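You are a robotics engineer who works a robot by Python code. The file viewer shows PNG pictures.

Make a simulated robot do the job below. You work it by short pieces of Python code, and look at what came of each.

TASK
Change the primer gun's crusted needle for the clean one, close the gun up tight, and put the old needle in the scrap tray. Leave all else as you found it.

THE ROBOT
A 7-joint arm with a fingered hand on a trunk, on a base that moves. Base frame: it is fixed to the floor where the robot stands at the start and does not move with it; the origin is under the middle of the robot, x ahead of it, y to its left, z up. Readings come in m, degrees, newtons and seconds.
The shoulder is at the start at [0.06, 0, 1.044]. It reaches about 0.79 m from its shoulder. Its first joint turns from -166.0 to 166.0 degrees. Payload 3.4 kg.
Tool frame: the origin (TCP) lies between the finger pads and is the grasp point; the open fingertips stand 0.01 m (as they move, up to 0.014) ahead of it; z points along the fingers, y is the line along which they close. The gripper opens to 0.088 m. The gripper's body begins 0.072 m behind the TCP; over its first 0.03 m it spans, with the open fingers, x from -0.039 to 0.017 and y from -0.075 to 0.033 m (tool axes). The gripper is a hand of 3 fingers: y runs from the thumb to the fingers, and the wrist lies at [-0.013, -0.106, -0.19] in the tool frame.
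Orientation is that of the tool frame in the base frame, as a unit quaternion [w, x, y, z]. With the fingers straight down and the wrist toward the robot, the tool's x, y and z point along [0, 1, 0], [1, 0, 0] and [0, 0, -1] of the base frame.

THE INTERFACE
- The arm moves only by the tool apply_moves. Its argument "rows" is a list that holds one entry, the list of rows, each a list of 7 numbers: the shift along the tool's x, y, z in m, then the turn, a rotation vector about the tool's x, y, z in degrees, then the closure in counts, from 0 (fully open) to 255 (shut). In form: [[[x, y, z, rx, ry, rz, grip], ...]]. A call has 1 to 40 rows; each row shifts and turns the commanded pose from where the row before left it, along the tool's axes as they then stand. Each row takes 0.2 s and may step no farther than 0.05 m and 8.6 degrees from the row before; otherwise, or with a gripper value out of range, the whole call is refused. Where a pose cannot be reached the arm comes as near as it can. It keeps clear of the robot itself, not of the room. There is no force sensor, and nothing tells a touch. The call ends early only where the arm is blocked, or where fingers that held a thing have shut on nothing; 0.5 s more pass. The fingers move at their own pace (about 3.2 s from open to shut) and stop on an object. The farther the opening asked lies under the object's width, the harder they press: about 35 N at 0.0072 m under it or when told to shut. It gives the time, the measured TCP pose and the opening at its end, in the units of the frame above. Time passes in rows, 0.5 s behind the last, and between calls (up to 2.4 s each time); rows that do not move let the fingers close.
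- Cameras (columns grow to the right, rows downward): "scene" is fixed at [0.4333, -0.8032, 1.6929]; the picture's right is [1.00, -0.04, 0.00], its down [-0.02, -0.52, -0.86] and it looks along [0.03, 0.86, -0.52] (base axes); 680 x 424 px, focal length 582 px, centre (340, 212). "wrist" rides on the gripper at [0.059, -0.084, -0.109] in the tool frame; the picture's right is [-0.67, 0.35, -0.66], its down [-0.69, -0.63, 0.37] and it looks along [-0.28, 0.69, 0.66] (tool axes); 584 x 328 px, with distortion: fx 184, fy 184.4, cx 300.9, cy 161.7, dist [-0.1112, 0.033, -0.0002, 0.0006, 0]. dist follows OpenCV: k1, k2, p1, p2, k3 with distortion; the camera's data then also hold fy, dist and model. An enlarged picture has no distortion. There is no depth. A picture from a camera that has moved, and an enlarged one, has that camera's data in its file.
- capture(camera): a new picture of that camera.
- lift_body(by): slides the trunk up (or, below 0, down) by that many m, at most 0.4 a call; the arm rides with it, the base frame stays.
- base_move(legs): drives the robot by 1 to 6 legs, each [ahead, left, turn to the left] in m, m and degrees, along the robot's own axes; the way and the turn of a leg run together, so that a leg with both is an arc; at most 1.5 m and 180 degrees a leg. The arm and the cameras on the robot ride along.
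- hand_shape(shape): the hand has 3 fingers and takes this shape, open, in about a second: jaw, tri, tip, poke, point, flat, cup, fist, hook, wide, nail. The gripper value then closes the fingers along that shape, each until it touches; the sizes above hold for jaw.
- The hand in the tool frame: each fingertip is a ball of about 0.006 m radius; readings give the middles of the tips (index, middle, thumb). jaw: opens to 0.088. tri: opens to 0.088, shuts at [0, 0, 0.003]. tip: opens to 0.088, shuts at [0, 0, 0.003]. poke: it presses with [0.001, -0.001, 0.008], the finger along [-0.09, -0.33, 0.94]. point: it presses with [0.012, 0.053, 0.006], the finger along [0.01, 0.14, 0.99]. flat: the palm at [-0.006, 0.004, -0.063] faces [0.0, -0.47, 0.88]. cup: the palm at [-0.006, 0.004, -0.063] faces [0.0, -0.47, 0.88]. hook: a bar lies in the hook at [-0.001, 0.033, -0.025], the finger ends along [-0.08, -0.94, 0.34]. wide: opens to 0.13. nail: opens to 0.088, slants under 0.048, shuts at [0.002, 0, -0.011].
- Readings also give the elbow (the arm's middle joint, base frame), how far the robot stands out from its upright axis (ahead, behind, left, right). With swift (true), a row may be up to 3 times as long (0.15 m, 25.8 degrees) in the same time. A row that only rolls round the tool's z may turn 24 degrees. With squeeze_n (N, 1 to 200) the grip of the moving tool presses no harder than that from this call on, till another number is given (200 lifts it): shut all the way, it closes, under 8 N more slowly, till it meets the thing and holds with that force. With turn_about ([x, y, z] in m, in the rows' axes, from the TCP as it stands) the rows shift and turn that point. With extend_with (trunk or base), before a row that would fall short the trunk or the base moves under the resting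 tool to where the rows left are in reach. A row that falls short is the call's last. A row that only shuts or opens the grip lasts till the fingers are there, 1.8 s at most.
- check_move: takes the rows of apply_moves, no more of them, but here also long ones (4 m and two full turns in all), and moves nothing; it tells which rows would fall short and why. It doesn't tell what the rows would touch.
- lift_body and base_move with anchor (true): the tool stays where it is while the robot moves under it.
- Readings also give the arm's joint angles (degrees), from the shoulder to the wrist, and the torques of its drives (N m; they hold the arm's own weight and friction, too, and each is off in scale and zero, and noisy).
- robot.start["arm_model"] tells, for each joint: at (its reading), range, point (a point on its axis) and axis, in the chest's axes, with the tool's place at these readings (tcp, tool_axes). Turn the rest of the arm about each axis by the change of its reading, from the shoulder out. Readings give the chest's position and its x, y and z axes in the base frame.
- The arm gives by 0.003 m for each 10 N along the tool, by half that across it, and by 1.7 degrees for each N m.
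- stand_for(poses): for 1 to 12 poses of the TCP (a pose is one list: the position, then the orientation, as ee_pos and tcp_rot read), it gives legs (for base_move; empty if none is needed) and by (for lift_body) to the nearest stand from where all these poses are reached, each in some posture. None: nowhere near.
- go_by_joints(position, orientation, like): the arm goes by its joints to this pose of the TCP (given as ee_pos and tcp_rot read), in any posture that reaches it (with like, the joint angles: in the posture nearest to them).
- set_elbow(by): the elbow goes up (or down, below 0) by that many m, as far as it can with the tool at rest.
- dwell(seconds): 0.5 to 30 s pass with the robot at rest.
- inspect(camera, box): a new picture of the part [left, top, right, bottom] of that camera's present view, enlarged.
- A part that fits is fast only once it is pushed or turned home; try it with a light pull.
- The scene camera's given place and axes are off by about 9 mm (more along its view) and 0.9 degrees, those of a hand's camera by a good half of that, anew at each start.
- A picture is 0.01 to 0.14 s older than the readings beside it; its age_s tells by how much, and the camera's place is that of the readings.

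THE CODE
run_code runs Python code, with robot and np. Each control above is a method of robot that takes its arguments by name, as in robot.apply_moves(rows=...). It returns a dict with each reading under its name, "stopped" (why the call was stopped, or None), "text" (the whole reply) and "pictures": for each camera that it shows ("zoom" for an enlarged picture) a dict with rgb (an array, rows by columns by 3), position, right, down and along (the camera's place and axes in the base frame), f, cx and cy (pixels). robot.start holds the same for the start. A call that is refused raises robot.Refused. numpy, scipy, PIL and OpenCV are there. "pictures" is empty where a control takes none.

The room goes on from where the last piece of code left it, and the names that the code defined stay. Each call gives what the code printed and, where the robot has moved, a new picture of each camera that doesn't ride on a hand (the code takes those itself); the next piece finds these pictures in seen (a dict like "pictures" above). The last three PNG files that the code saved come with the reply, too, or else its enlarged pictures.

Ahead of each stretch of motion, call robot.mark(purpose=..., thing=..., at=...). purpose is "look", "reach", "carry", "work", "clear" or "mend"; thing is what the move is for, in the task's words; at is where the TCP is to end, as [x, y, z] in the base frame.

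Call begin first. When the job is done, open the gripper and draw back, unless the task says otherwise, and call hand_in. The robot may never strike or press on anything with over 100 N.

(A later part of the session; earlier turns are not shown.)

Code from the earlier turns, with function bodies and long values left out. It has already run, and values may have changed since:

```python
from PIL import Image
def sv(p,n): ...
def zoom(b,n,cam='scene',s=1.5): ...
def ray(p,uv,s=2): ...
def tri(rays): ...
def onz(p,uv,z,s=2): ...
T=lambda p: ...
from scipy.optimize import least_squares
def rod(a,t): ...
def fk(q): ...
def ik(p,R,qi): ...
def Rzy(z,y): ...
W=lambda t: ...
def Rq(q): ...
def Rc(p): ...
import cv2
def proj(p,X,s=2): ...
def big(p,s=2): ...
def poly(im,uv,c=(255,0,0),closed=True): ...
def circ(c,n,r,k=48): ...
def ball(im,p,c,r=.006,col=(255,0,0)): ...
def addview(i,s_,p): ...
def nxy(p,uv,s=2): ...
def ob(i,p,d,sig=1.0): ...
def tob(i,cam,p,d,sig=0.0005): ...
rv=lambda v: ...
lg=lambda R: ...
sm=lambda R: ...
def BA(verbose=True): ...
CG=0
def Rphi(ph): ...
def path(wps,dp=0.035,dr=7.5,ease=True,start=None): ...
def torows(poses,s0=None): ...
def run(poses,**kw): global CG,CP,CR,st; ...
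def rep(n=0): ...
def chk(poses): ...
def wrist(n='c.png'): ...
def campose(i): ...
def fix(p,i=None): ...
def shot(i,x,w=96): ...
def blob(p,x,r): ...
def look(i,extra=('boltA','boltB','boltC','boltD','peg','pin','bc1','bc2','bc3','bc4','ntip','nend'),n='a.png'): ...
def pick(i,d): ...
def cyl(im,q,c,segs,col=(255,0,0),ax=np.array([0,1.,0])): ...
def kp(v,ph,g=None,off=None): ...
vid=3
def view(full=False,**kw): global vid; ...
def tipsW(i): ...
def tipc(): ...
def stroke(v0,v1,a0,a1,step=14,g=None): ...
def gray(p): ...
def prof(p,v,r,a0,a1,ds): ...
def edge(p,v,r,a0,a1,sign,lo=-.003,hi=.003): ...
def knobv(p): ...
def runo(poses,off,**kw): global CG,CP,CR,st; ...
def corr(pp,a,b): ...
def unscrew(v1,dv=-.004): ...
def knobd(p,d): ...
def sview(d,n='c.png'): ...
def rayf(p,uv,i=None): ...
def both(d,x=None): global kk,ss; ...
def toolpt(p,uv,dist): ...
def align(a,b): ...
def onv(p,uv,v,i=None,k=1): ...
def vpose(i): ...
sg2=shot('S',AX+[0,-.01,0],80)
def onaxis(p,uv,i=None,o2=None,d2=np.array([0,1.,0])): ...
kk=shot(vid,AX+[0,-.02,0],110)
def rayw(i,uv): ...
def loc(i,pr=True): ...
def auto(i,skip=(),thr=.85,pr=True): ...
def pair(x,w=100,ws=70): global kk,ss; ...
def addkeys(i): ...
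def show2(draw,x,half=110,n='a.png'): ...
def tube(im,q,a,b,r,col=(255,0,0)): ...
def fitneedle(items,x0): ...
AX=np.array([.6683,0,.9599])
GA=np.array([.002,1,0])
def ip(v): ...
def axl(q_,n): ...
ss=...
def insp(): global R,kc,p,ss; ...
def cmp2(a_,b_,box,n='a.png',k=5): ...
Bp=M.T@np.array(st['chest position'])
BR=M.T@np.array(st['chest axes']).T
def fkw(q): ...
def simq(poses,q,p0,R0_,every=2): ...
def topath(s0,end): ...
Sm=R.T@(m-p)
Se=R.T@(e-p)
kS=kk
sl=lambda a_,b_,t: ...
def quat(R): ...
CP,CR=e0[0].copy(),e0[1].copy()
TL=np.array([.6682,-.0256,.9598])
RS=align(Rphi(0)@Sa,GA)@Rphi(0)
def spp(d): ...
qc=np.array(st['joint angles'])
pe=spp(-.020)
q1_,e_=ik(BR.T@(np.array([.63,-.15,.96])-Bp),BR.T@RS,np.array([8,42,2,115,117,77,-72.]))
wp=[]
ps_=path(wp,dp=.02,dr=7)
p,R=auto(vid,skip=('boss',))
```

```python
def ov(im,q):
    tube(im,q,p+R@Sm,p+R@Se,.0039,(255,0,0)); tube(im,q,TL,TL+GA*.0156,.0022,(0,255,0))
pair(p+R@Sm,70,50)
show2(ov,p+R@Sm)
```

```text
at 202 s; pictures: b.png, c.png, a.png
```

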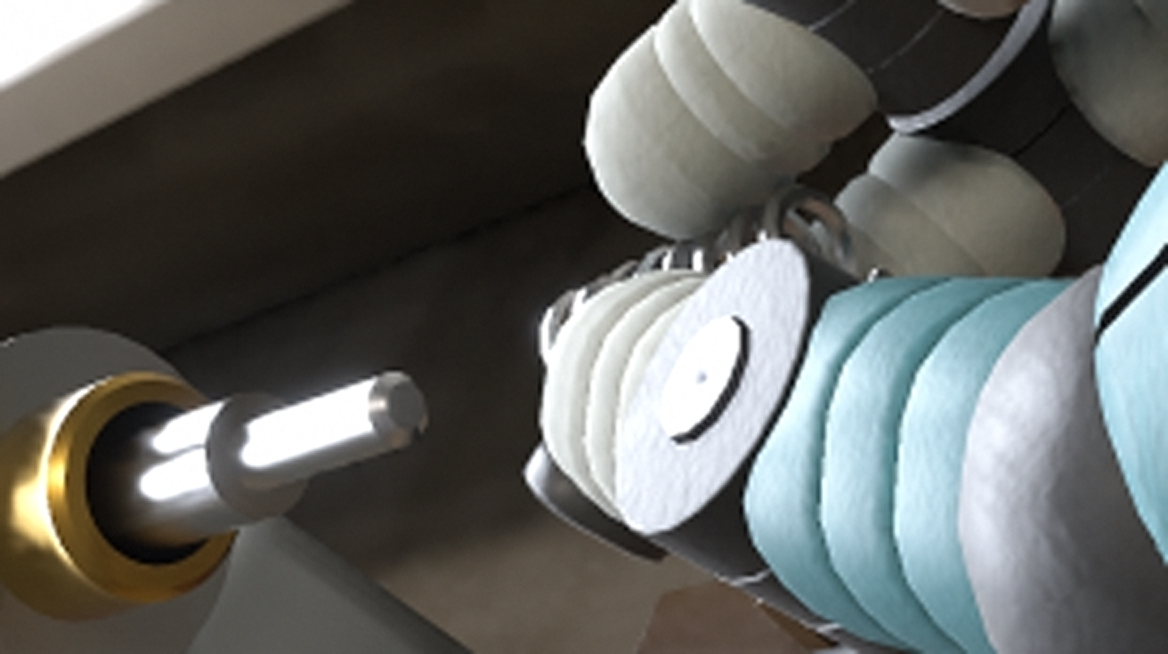

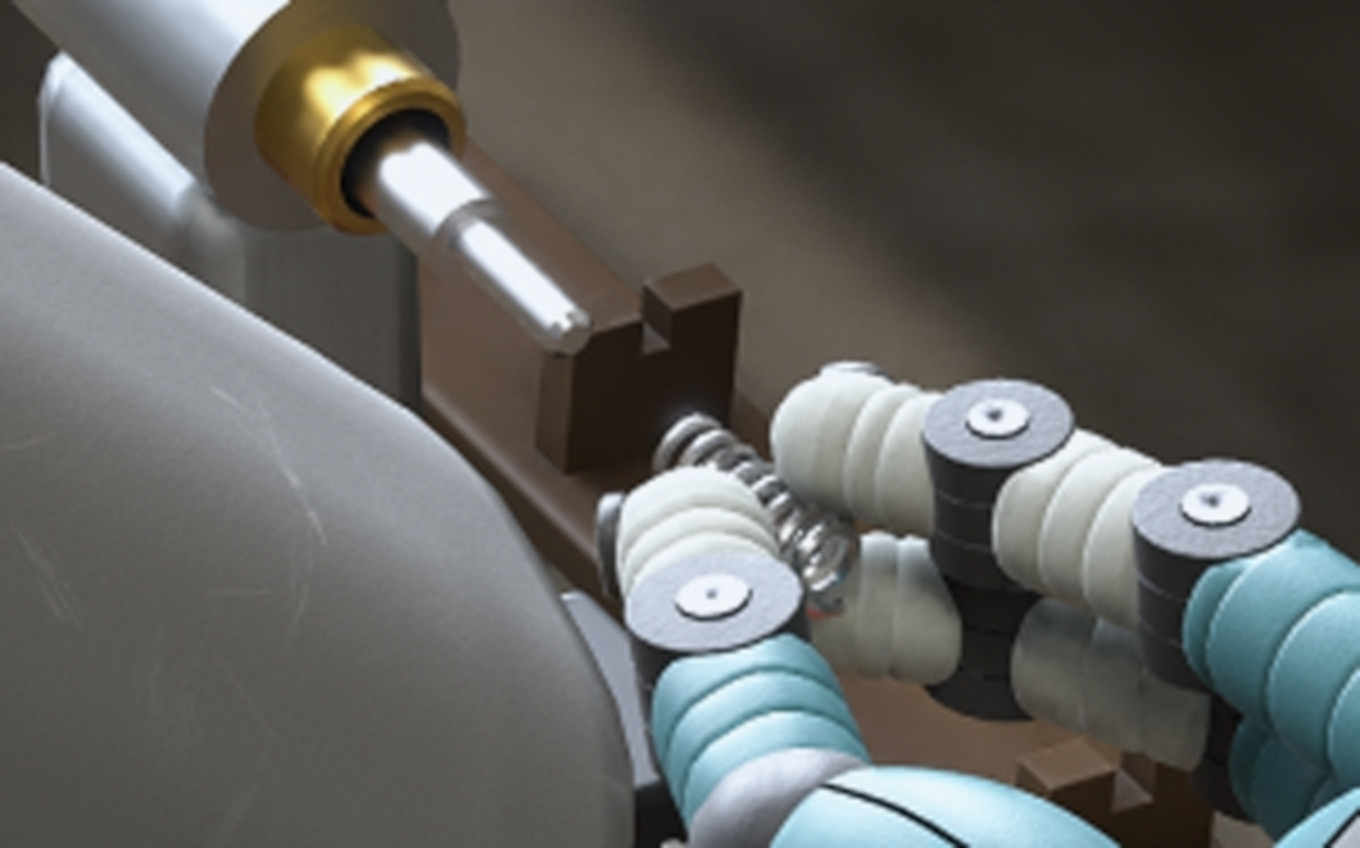

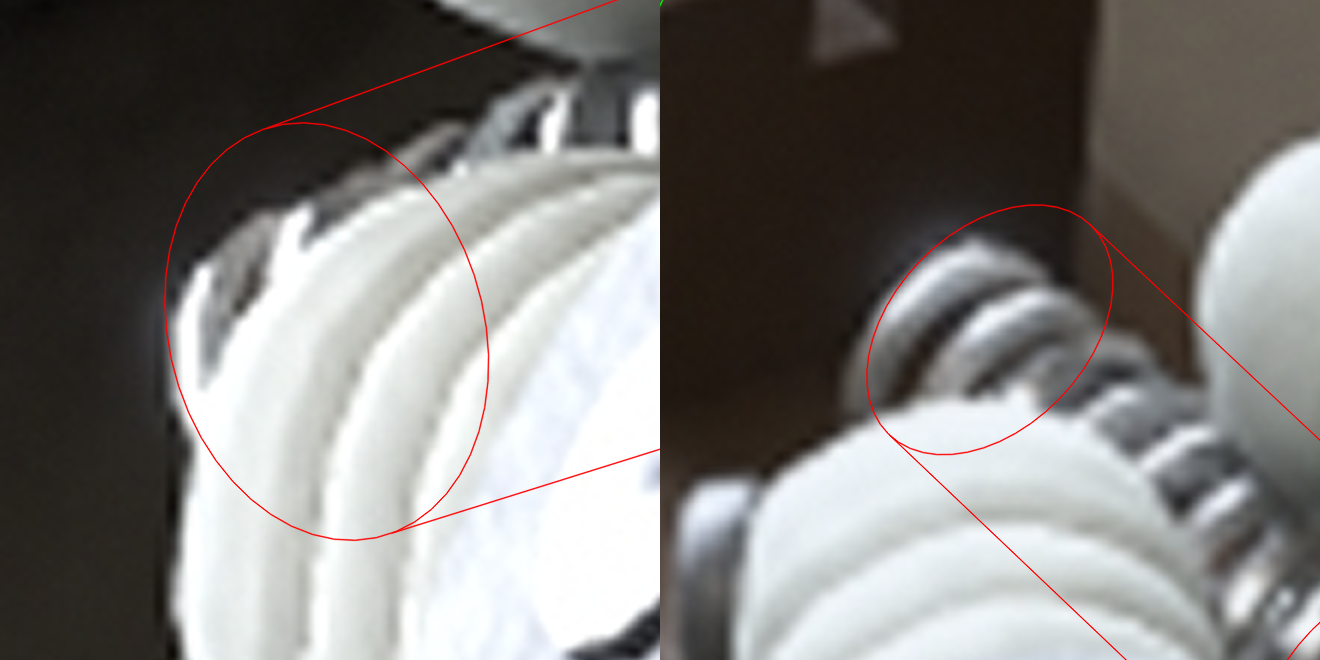

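```python
mid_=p+R@(Sm+Se)/2
def crop(p_,x,half,draw=None,k=6):
    q=fix(p_); im=big(p_,6)
    if draw: draw(im,q)
    c=proj(q,x,6); c=(float(round(c[0])+.5),float(round(c[1])+.5)); return cv2.getRectSubPix(im,(half[0]*6,half[1]*6),c),np.array(c)-(np.array(half)*6-1)/2
im1,o1=crop(kk,mid_,(210,150),ov); Image.fromarray(im1).save('a.png')
im2,o2=crop(ss,mid_,(150,140),ov); Image.fromarray(im2).save('b.png')
pS,RS_=vpose(kS['vid'])
im3,o3=crop(kS,pS+RS_@(Sm+Se)/2,(210,150),lambda im,q: tube(im,q,pS+RS_@Sm,pS+RS_@Se,.0039)); Image.fromarray(im3).save('c.png')
print(o1,o2,kk['f'],kS['f'],ss['f'])
```

```text
[1482.  425.] [1850. 1094.] 1380.0 1044.2 7921.5
at 202 s; pictures: a.png, b.png, c.png
```

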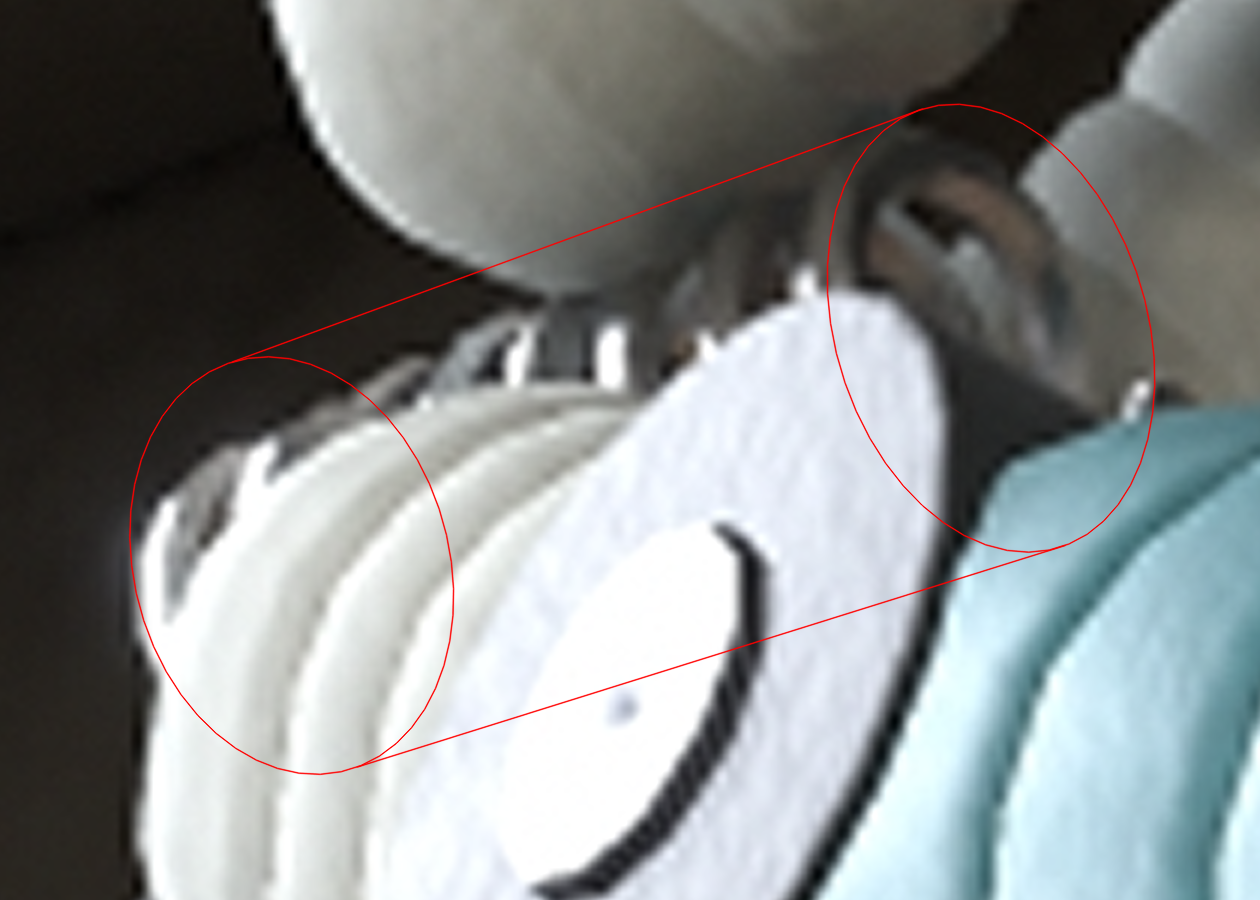

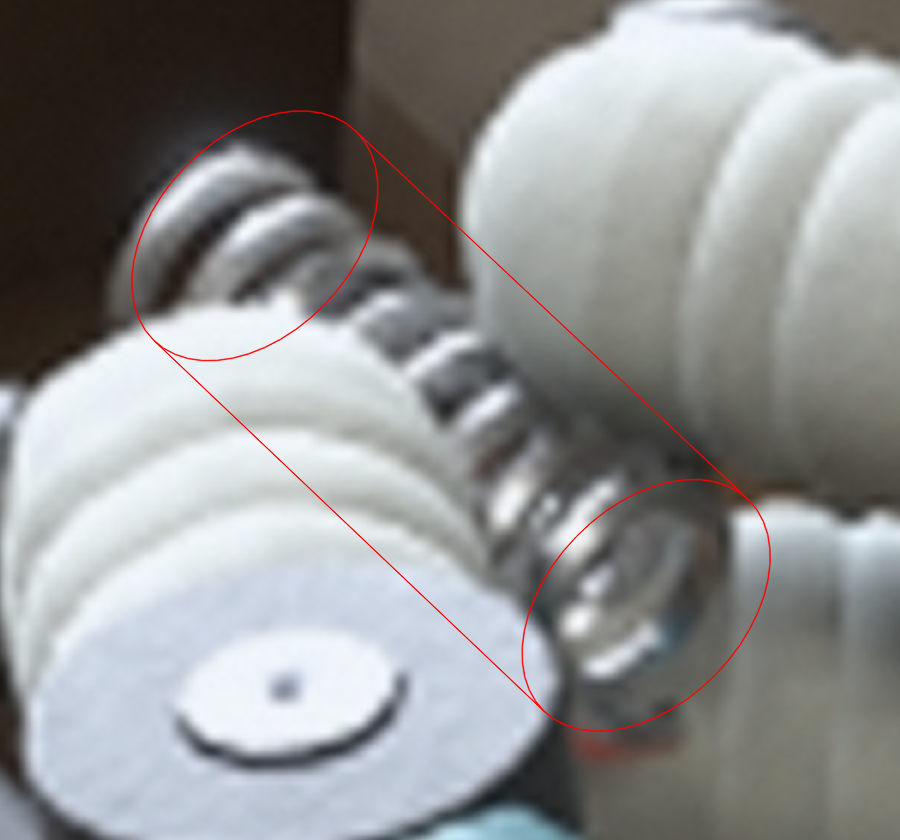

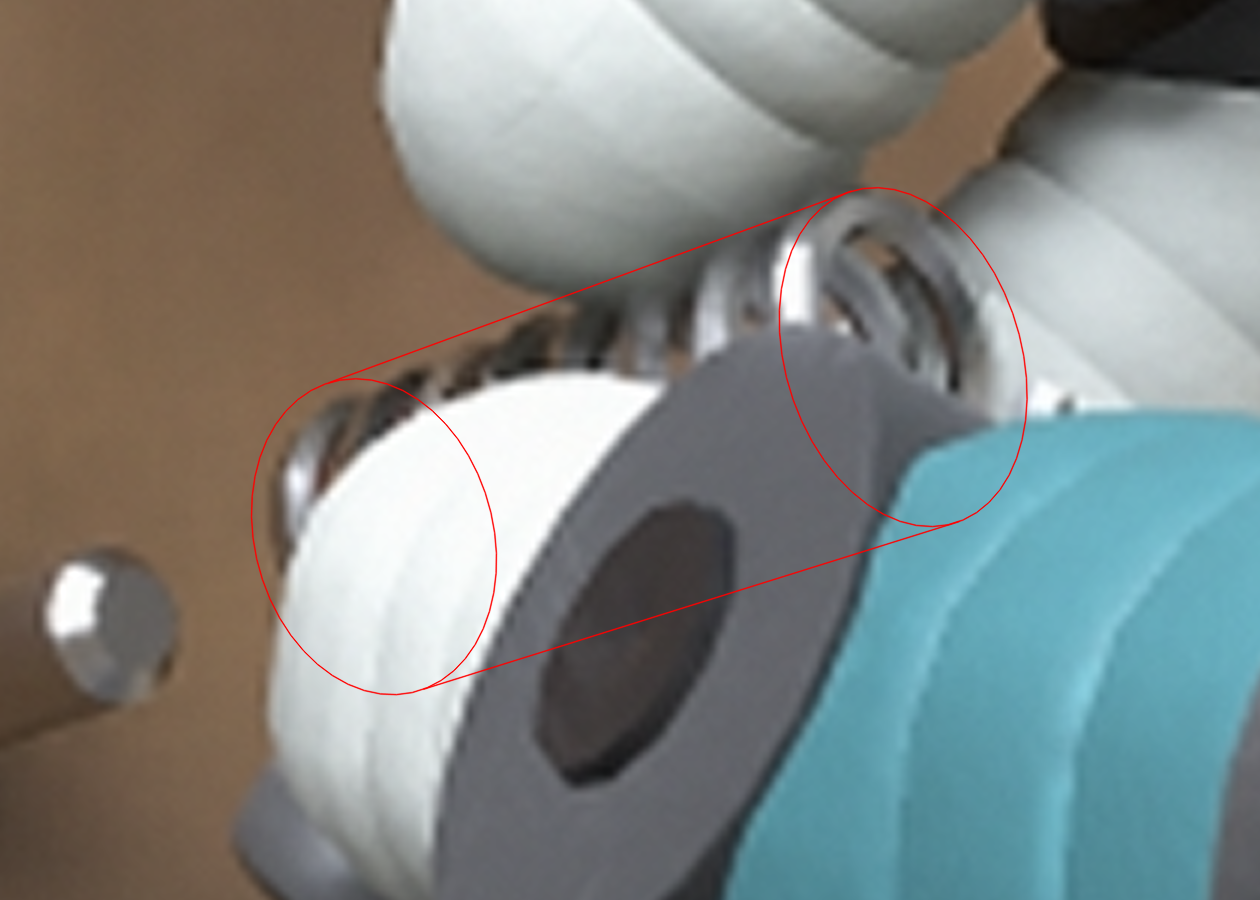

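```python
print(sg2.get('vid'),sg2['f'])
sg2=dict(sg2); sg2.setdefault('vid','S')
im3,o3=crop(sg2,AX+GA*-.021,(150,140),lambda im,q: tube(im,q,TL+GA*.015,TL+GA*-.0068,.0035)); Image.fromarray(im3).save('c.png')
EW=[(225,445),(320,405),(410,355),(505,312),(895,132)]; ES=[(290,165),(350,212),(408,253),(465,298),(705,505)]
def r6(p_,o,uv): return rayf(p_,(np.array(uv)+o+.5)/3-.5)
rays_=[r6(kk,o1,u) for u in EW]+[r6(ss,o2,u) for u in ES]
for r_ in (.0034,.0035,.0037):
  for wpri in (1e-3,.3):
    def f(x):
        a=p+R@[x[0],x[1],.016]; b=p+R@[x[2],x[3],-.003]; out=[]
        for o,d in rays_:
            n=np.cross(b-a,d); n/=np.linalg.norm(n); out.append(abs((o-a)@n)-r_)
        mid=x[:2]*.34+x[2:]*.66
        return np.r_[out,(mid-[-.0022,.0014])*wpri]*1000
    s_=least_squares(f,[-.002,.001,-.002,.001],x_scale=1e-3); print(r_,wpri,(s_.x*1000).round(2),s_.fun.round(2))
```

```text
S 4939.3
0.0034 0.001 [-0.82  0.04  0.05  0.44] [ 0.   -0.07  0.06  0.03 -0.02 -0.1  -0.05  0.09  0.13 -0.07  0.   -0.  ]
0.0034 0.3 [-0.86  0.08 -0.85  1.52] [ 0.02 -0.02  0.13  0.13  0.18 -0.11 -0.08  0.03  0.05 -0.25  0.4  -0.11]
0.0035 0.001 [-0.9  -0.03 -0.02  0.37] [ 0.   -0.07  0.06  0.03 -0.02 -0.1  -0.05  0.09  0.13 -0.07  0.   -0.  ]
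0.0035 0.3 [-0.94  0.02 -0.93  1.46] [ 0.02 -0.02  0.13  0.13  0.18 -0.11 -0.09  0.03  0.04 -0.26  0.38 -0.13]
0.0037 0.001 [-1.06 -0.15 -0.18  0.24] [ 0.   -0.07  0.06  0.03 -0.02 -0.1  -0.05  0.09  0.13 -0.07  0.   -0.  ]
0.0037 0.3 [-1.09 -0.11 -1.08  1.34] [ 0.02 -0.02  0.13  0.13  0.18 -0.11 -0.09  0.03  0.04 -0.26  0.34 -0.17]
at 202 s; pictures: c.png
```

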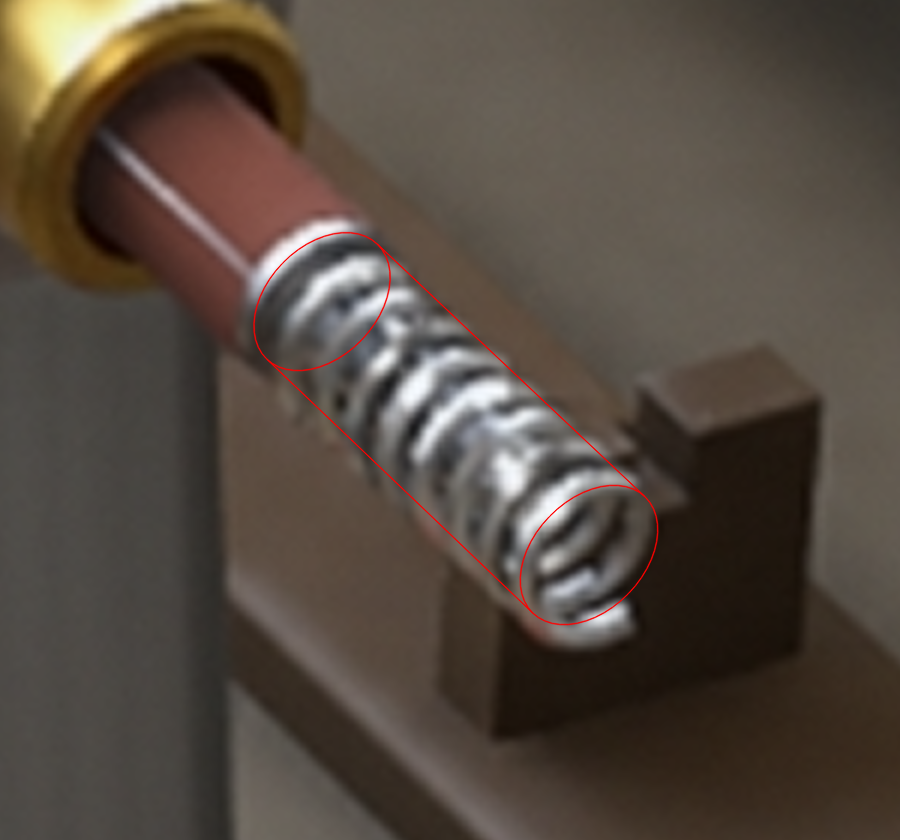

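```python
def ov2(im,q): tube(im,q,TL,TL+GA*.0156,.0022,(0,255,0))
kk2=shot(vid,TL,60); ss2=shot('S',TL,50)
im1,o4=crop(kk2,TL+GA*.006,(180,130),ov2); Image.fromarray(im1).save('a.png')
im2,o5=crop(ss2,TL+GA*.006,(150,140),ov2); Image.fromarray(im2).save('b.png')
Sm2=np.array([-.0013,-.0003,.016]); Se2=np.array([-.0010,.0008,-.003])
def ov3(im,q): tube(im,q,p+R@Sm2,p+R@Se2,.00395)
def gam(p_): q=dict(p_); q['rgb']=(255*(p_['rgb']/255.)**.6).astype(np.uint8); return q
Image.fromarray(np.hstack([crop(gam(kk),mid_,(190,140),ov3)[0],crop(gam(ss),mid_,(130,140),ov3)[0]])).save('c.png')
```

```text
at 202 s; pictures: a.png, b.png, c.png
```

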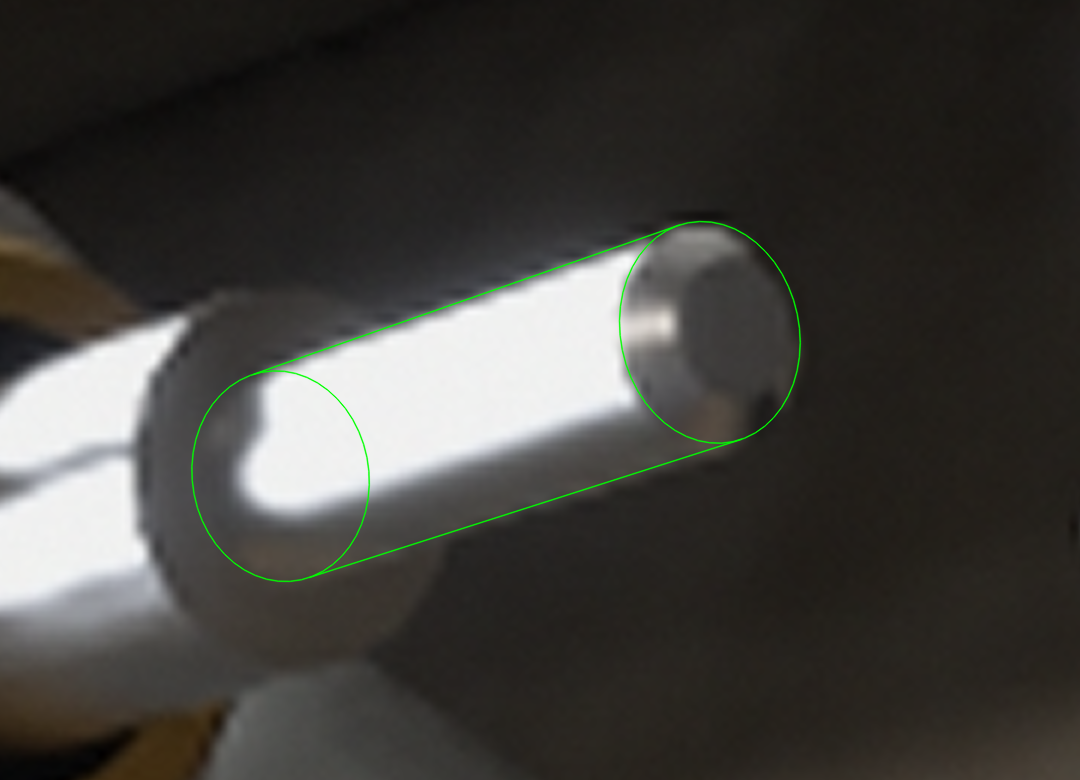

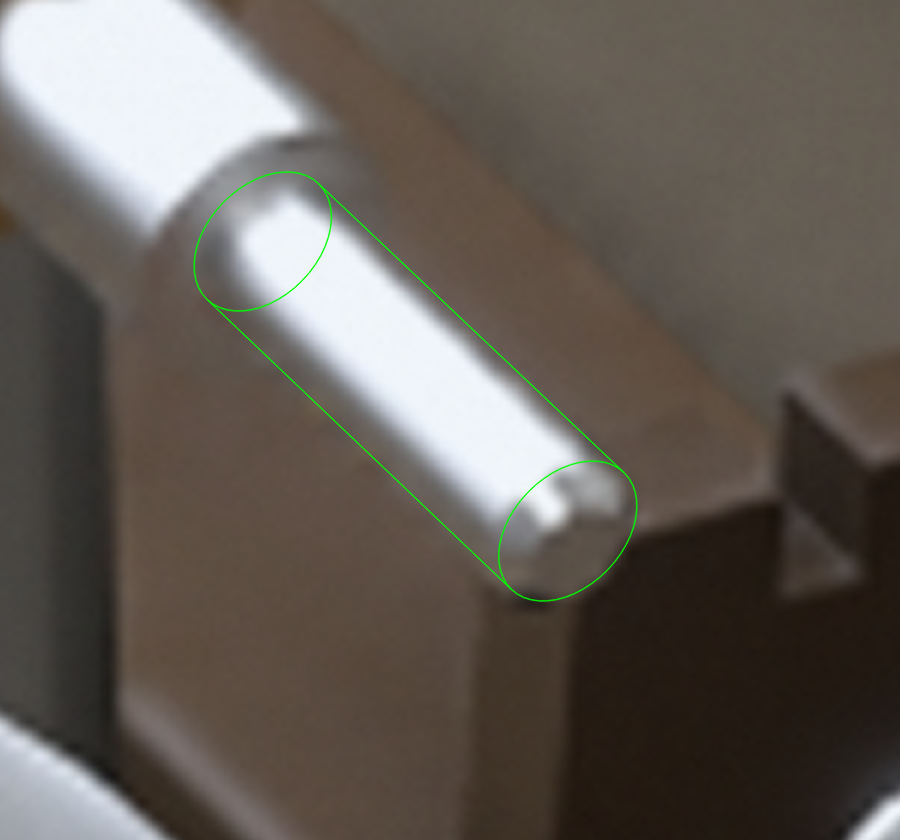

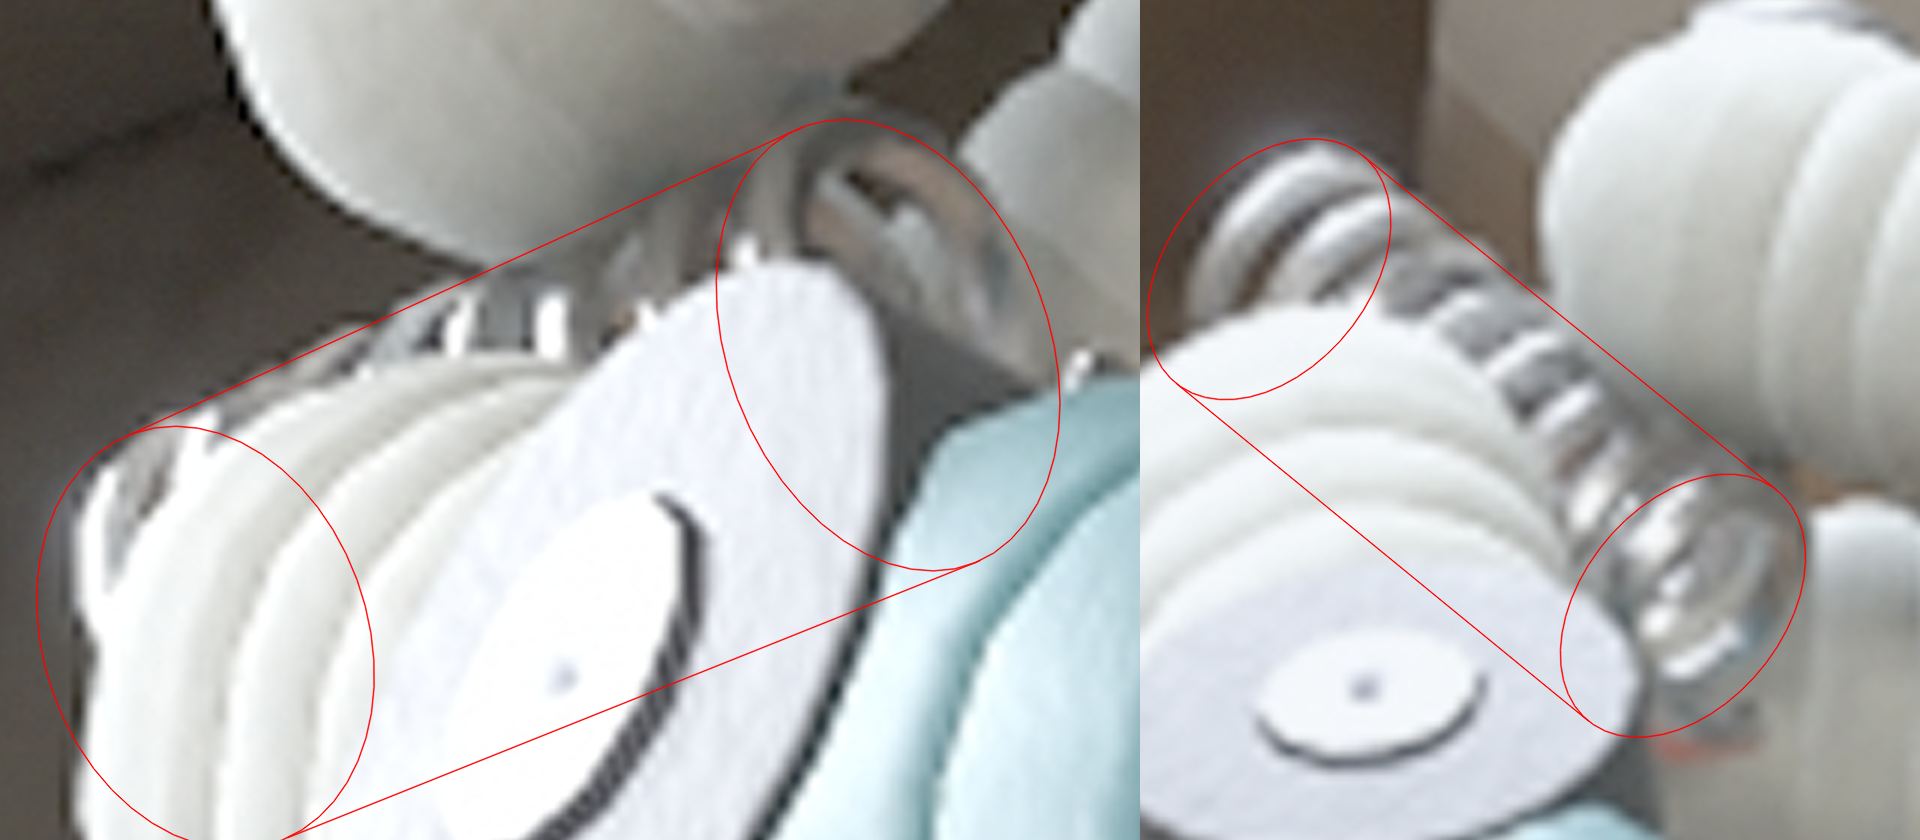

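```python
Sm=np.array([-.00155,.0001,.0155]); Se=np.array([-.0013,.0012,-.003]); Sa=(Sm-Se)/np.linalg.norm(Sm-Se)
RS=align(Rphi(0)@Sa,GA)@Rphi(0); TL2=TL+[-.0001,0,-.0001]
def spp(d): return TL2+GA*d-RS@Sm
def sstate():
    global p,R,mid_
    view(); p,R=auto(vid,skip=('boss',),pr=False); print('front rel tail mm',((p+R@Sm-TL2)*1000).round(2),'axis',(R@Sa).round(3),'hand err',((p-CP)*1000).round(2))
    pair(p+R@Sm,70,50); mid_=p+R@Sm*.8
    def o_(im,q): tube(im,q,p+R@Sm,p+R@Se,.00395); tube(im,q,TL2,TL2+GA*.0156,.0022,(0,255,0))
    Image.fromarray(cv2.resize(np.hstack([crop(gam(kk),mid_,(260,170),o_)[0],crop(gam(ss),mid_,(180,170),o_)[0]]),None,fx=.7,fy=.7,interpolation=cv2.INTER_AREA)).save('a.png')
CP,CR=p,R
robot.mark(purpose='carry',thing='needle spring',at=W(spp(.0145)).tolist())
run(path([(spp(-.003),RS,None)],dp=.005,dr=2)); sstate()
```

```text
rows 4 t 202.9 stopped None pos [ 0.6665 -0.0445  0.9617] err mm [-0.6 -0.4  0.7] deg [-0.31  0.21 -0.06] open 0.0039
  tips [[0.005, 0.0063, 0.0027], [-0.0095, 0.0058, 0.0031], [-0.0002, -0.0072, 0.0019]] 
  q [19.6, 45.0, 20.4, 111.4, 119.9, 64.6, -75.8] tq [-0.28, -9.93, 2.15, -3.42, 0.27, 0.67, -0.02] chest z 1.0432
front rel tail mm [-0.29 -2.91  0.17] axis [ 0.005  1.    -0.005] hand err [-0.31  0.09  0.24]
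at 203 s; pictures: scene, b.png, c.png, a.png
```

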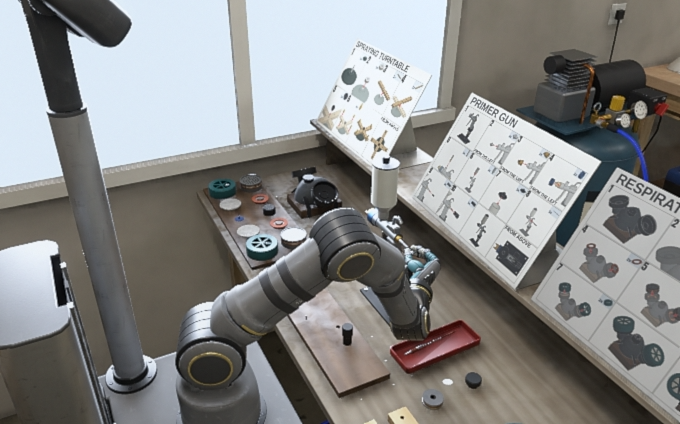

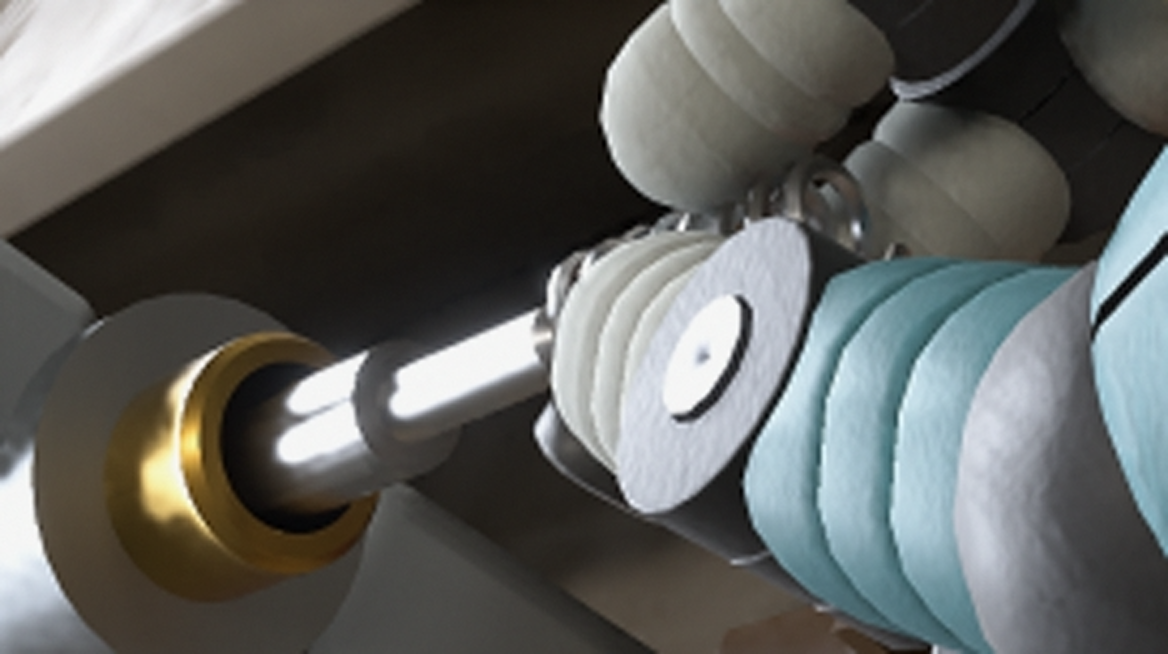

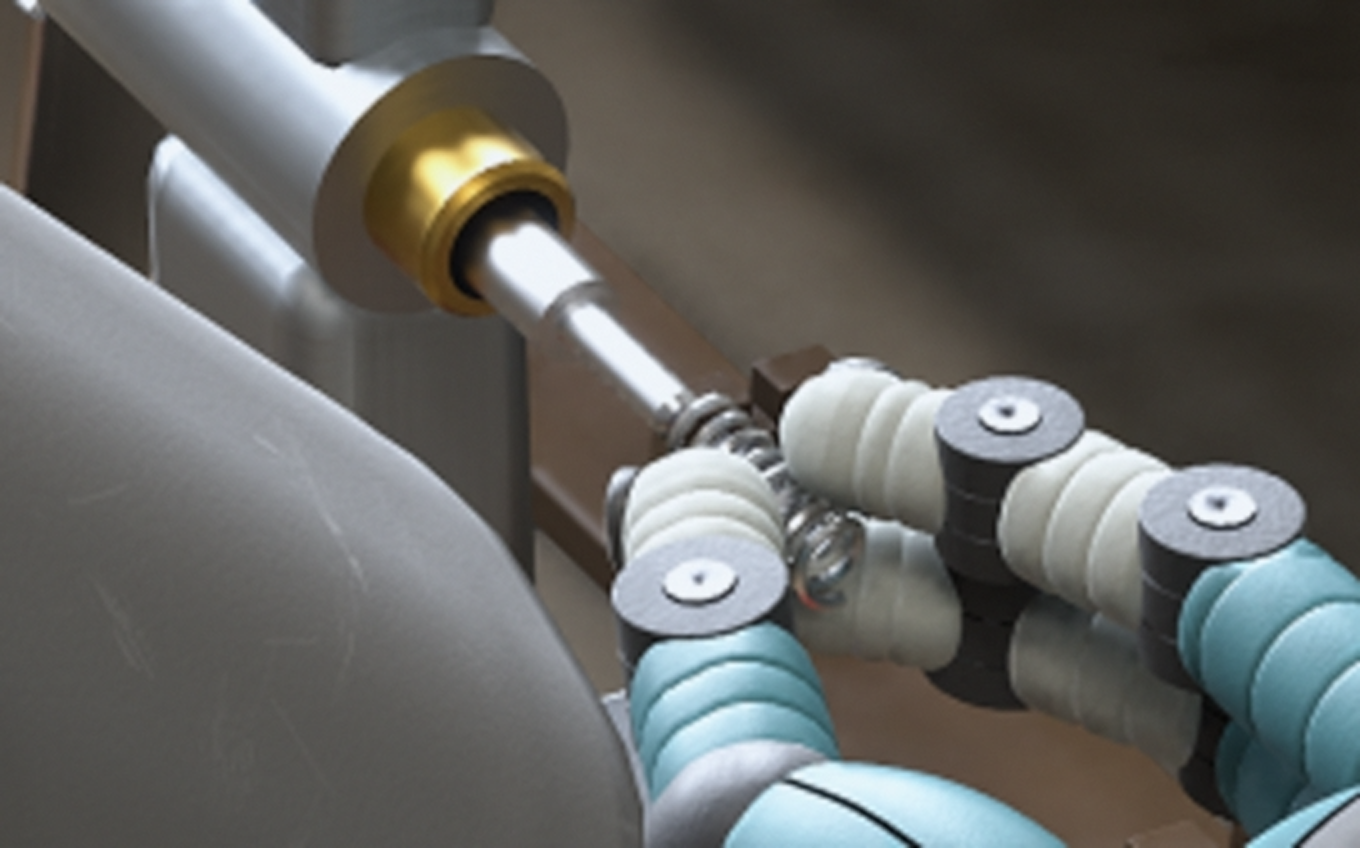

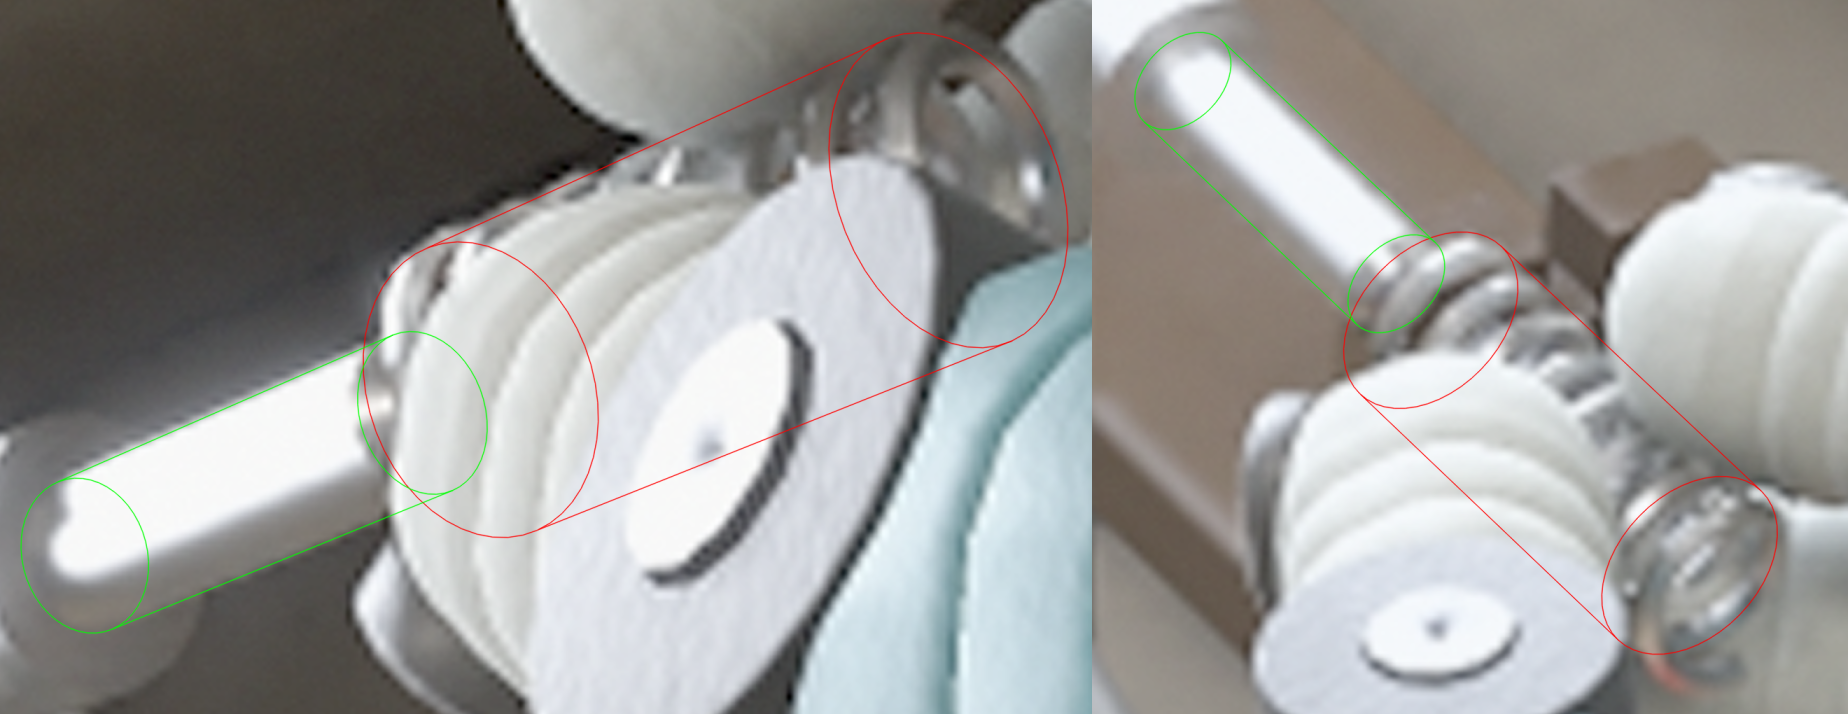

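```python
CP,CR=p,R
dz=np.array([0,0,-.00015])
run([(spp(d)+dz,RS,CG) for d in (-.002,-.0005,.001,.003)]); sstate()
```

```text
rows 4 t 204.0 stopped None pos [ 0.667  -0.04    0.9609] err mm [-0.1 -1.9  0. ] deg [ 0.07 -0.13  0.53] open 0.0035
  tips [[0.005, 0.0063, 0.0027], [-0.0095, 0.0058, 0.0031], [-0.0002, -0.0072, 0.0019]] 
  q [19.1, 45.7, 20.7, 110.7, 120.0, 64.7, -75.9] tq [-0.32, -9.58, 1.94, -3.68, 0.28, 0.66, -0.04] chest z 1.0432
front rel tail mm [-0.18  2.22  0.05] axis [-0.005  1.     0.003] hand err [-0.08 -0.79  0.16]
at 204 s; pictures: scene, b.png, c.png, a.png
```

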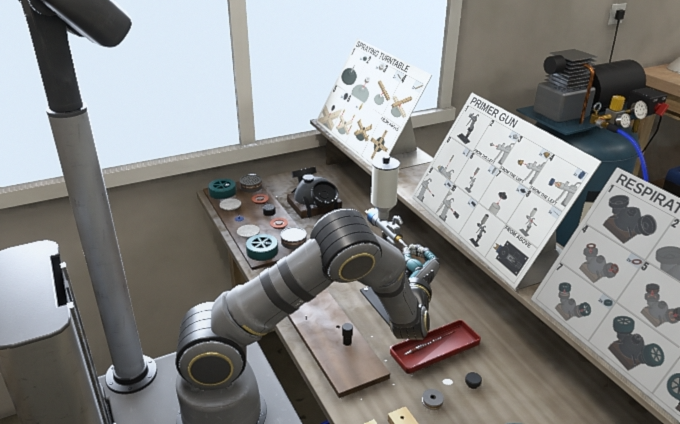

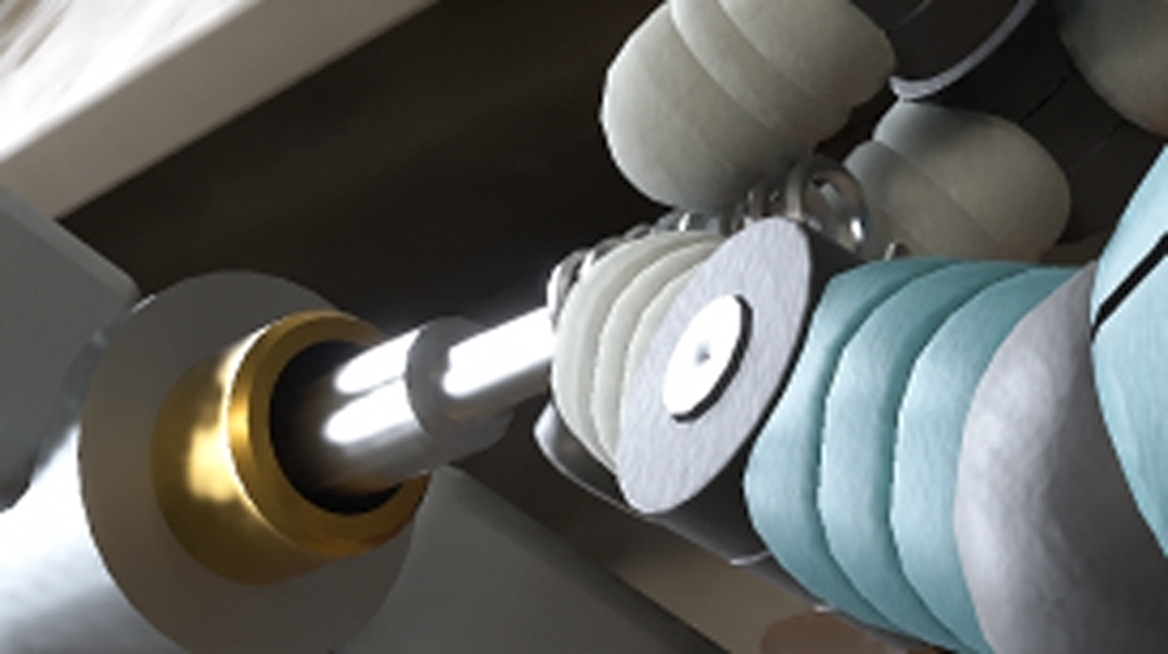

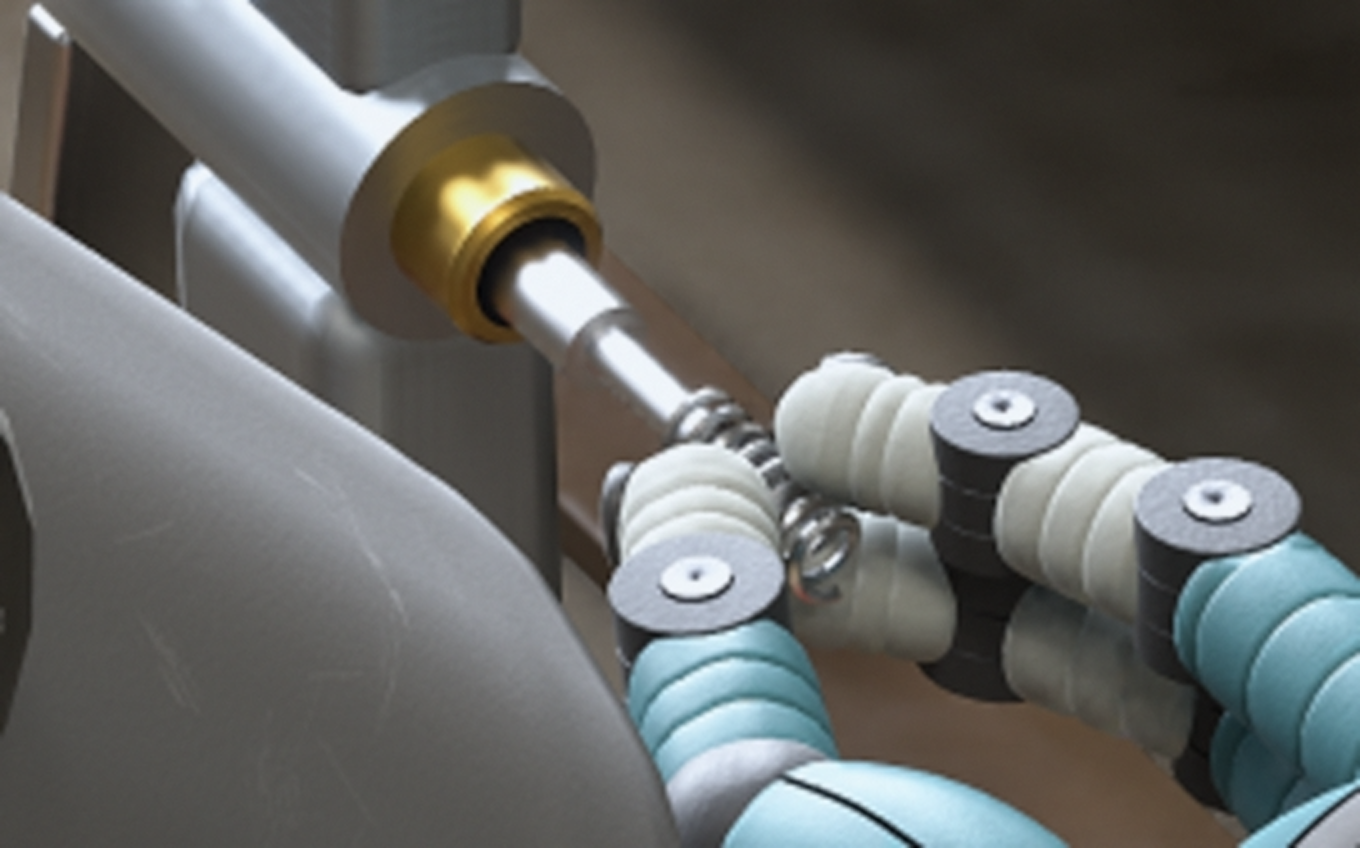

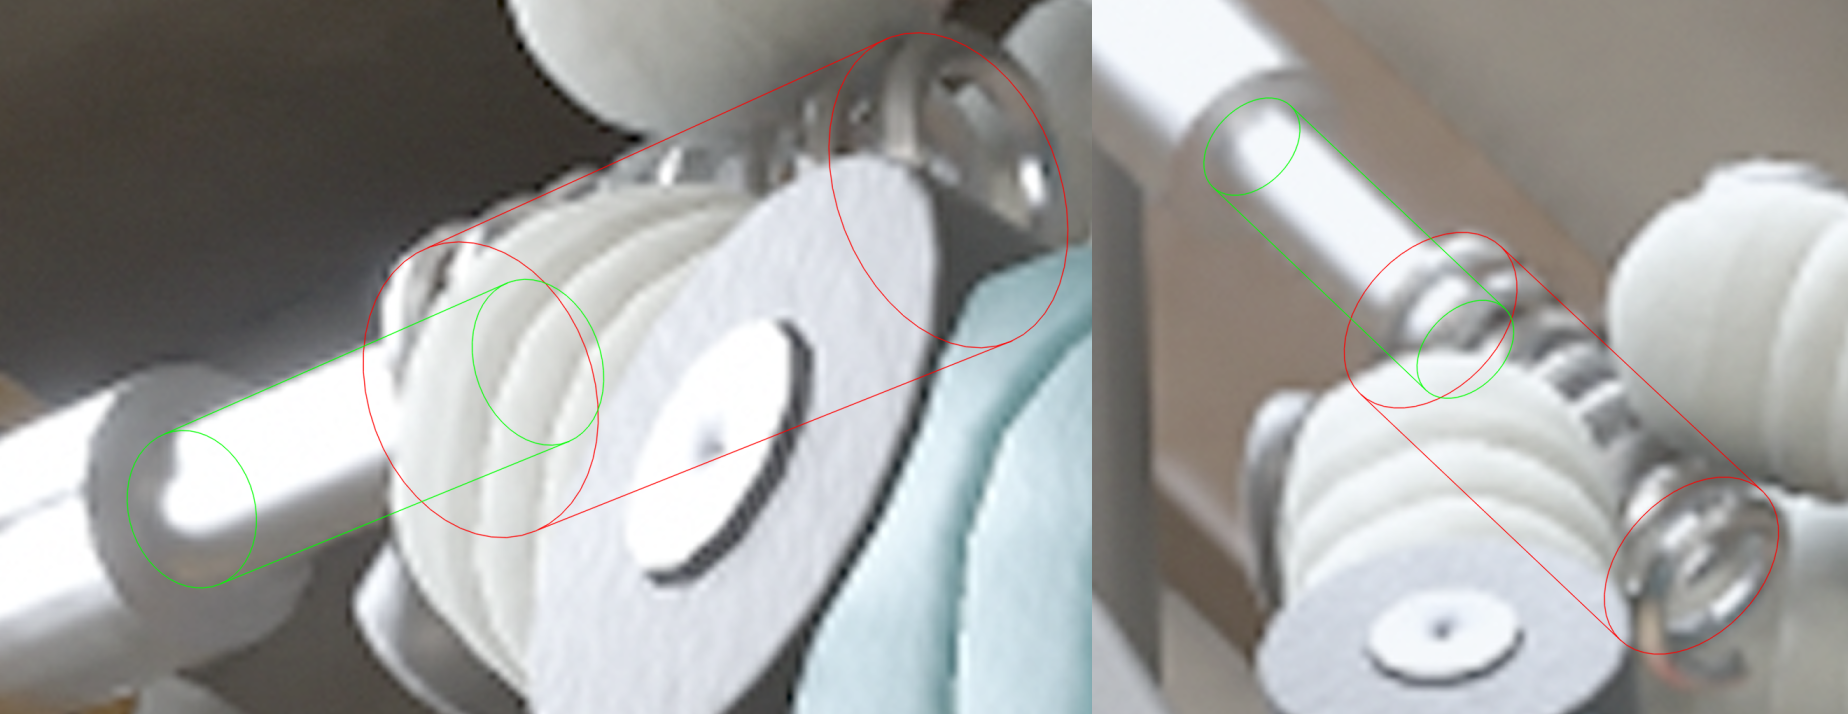

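```python
CP,CR=p,R
run([(spp(d)+dz,RS,CG) for d in (.004,.007,.010,.0125,.0142,.015)]); sstate()
```

```text
rows 6 t 205.9 stopped None pos [ 0.6678 -0.027   0.9619] err mm [ 0.7 -0.9  1. ] deg [ 0.1  -0.02 -0.17] open 0.0017
  tips [[0.005, 0.0063, 0.0027], [-0.0085, 0.0053, 0.0034], [-0.0009, -0.0087, 0.003]] 
  q [18.0, 45.7, 21.6, 111.0, 122.4, 63.8, -77.5] tq [-0.23, -10.05, 2.09, -3.83, 0.15, 0.76, 0.03] chest z 1.0432
front rel tail mm [ 0.59 14.27  0.78] axis [0.004 1.    0.002] hand err [ 0.52 -0.73  0.9 ]
at 206 s; pictures: scene, b.png, c.png, a.png
```

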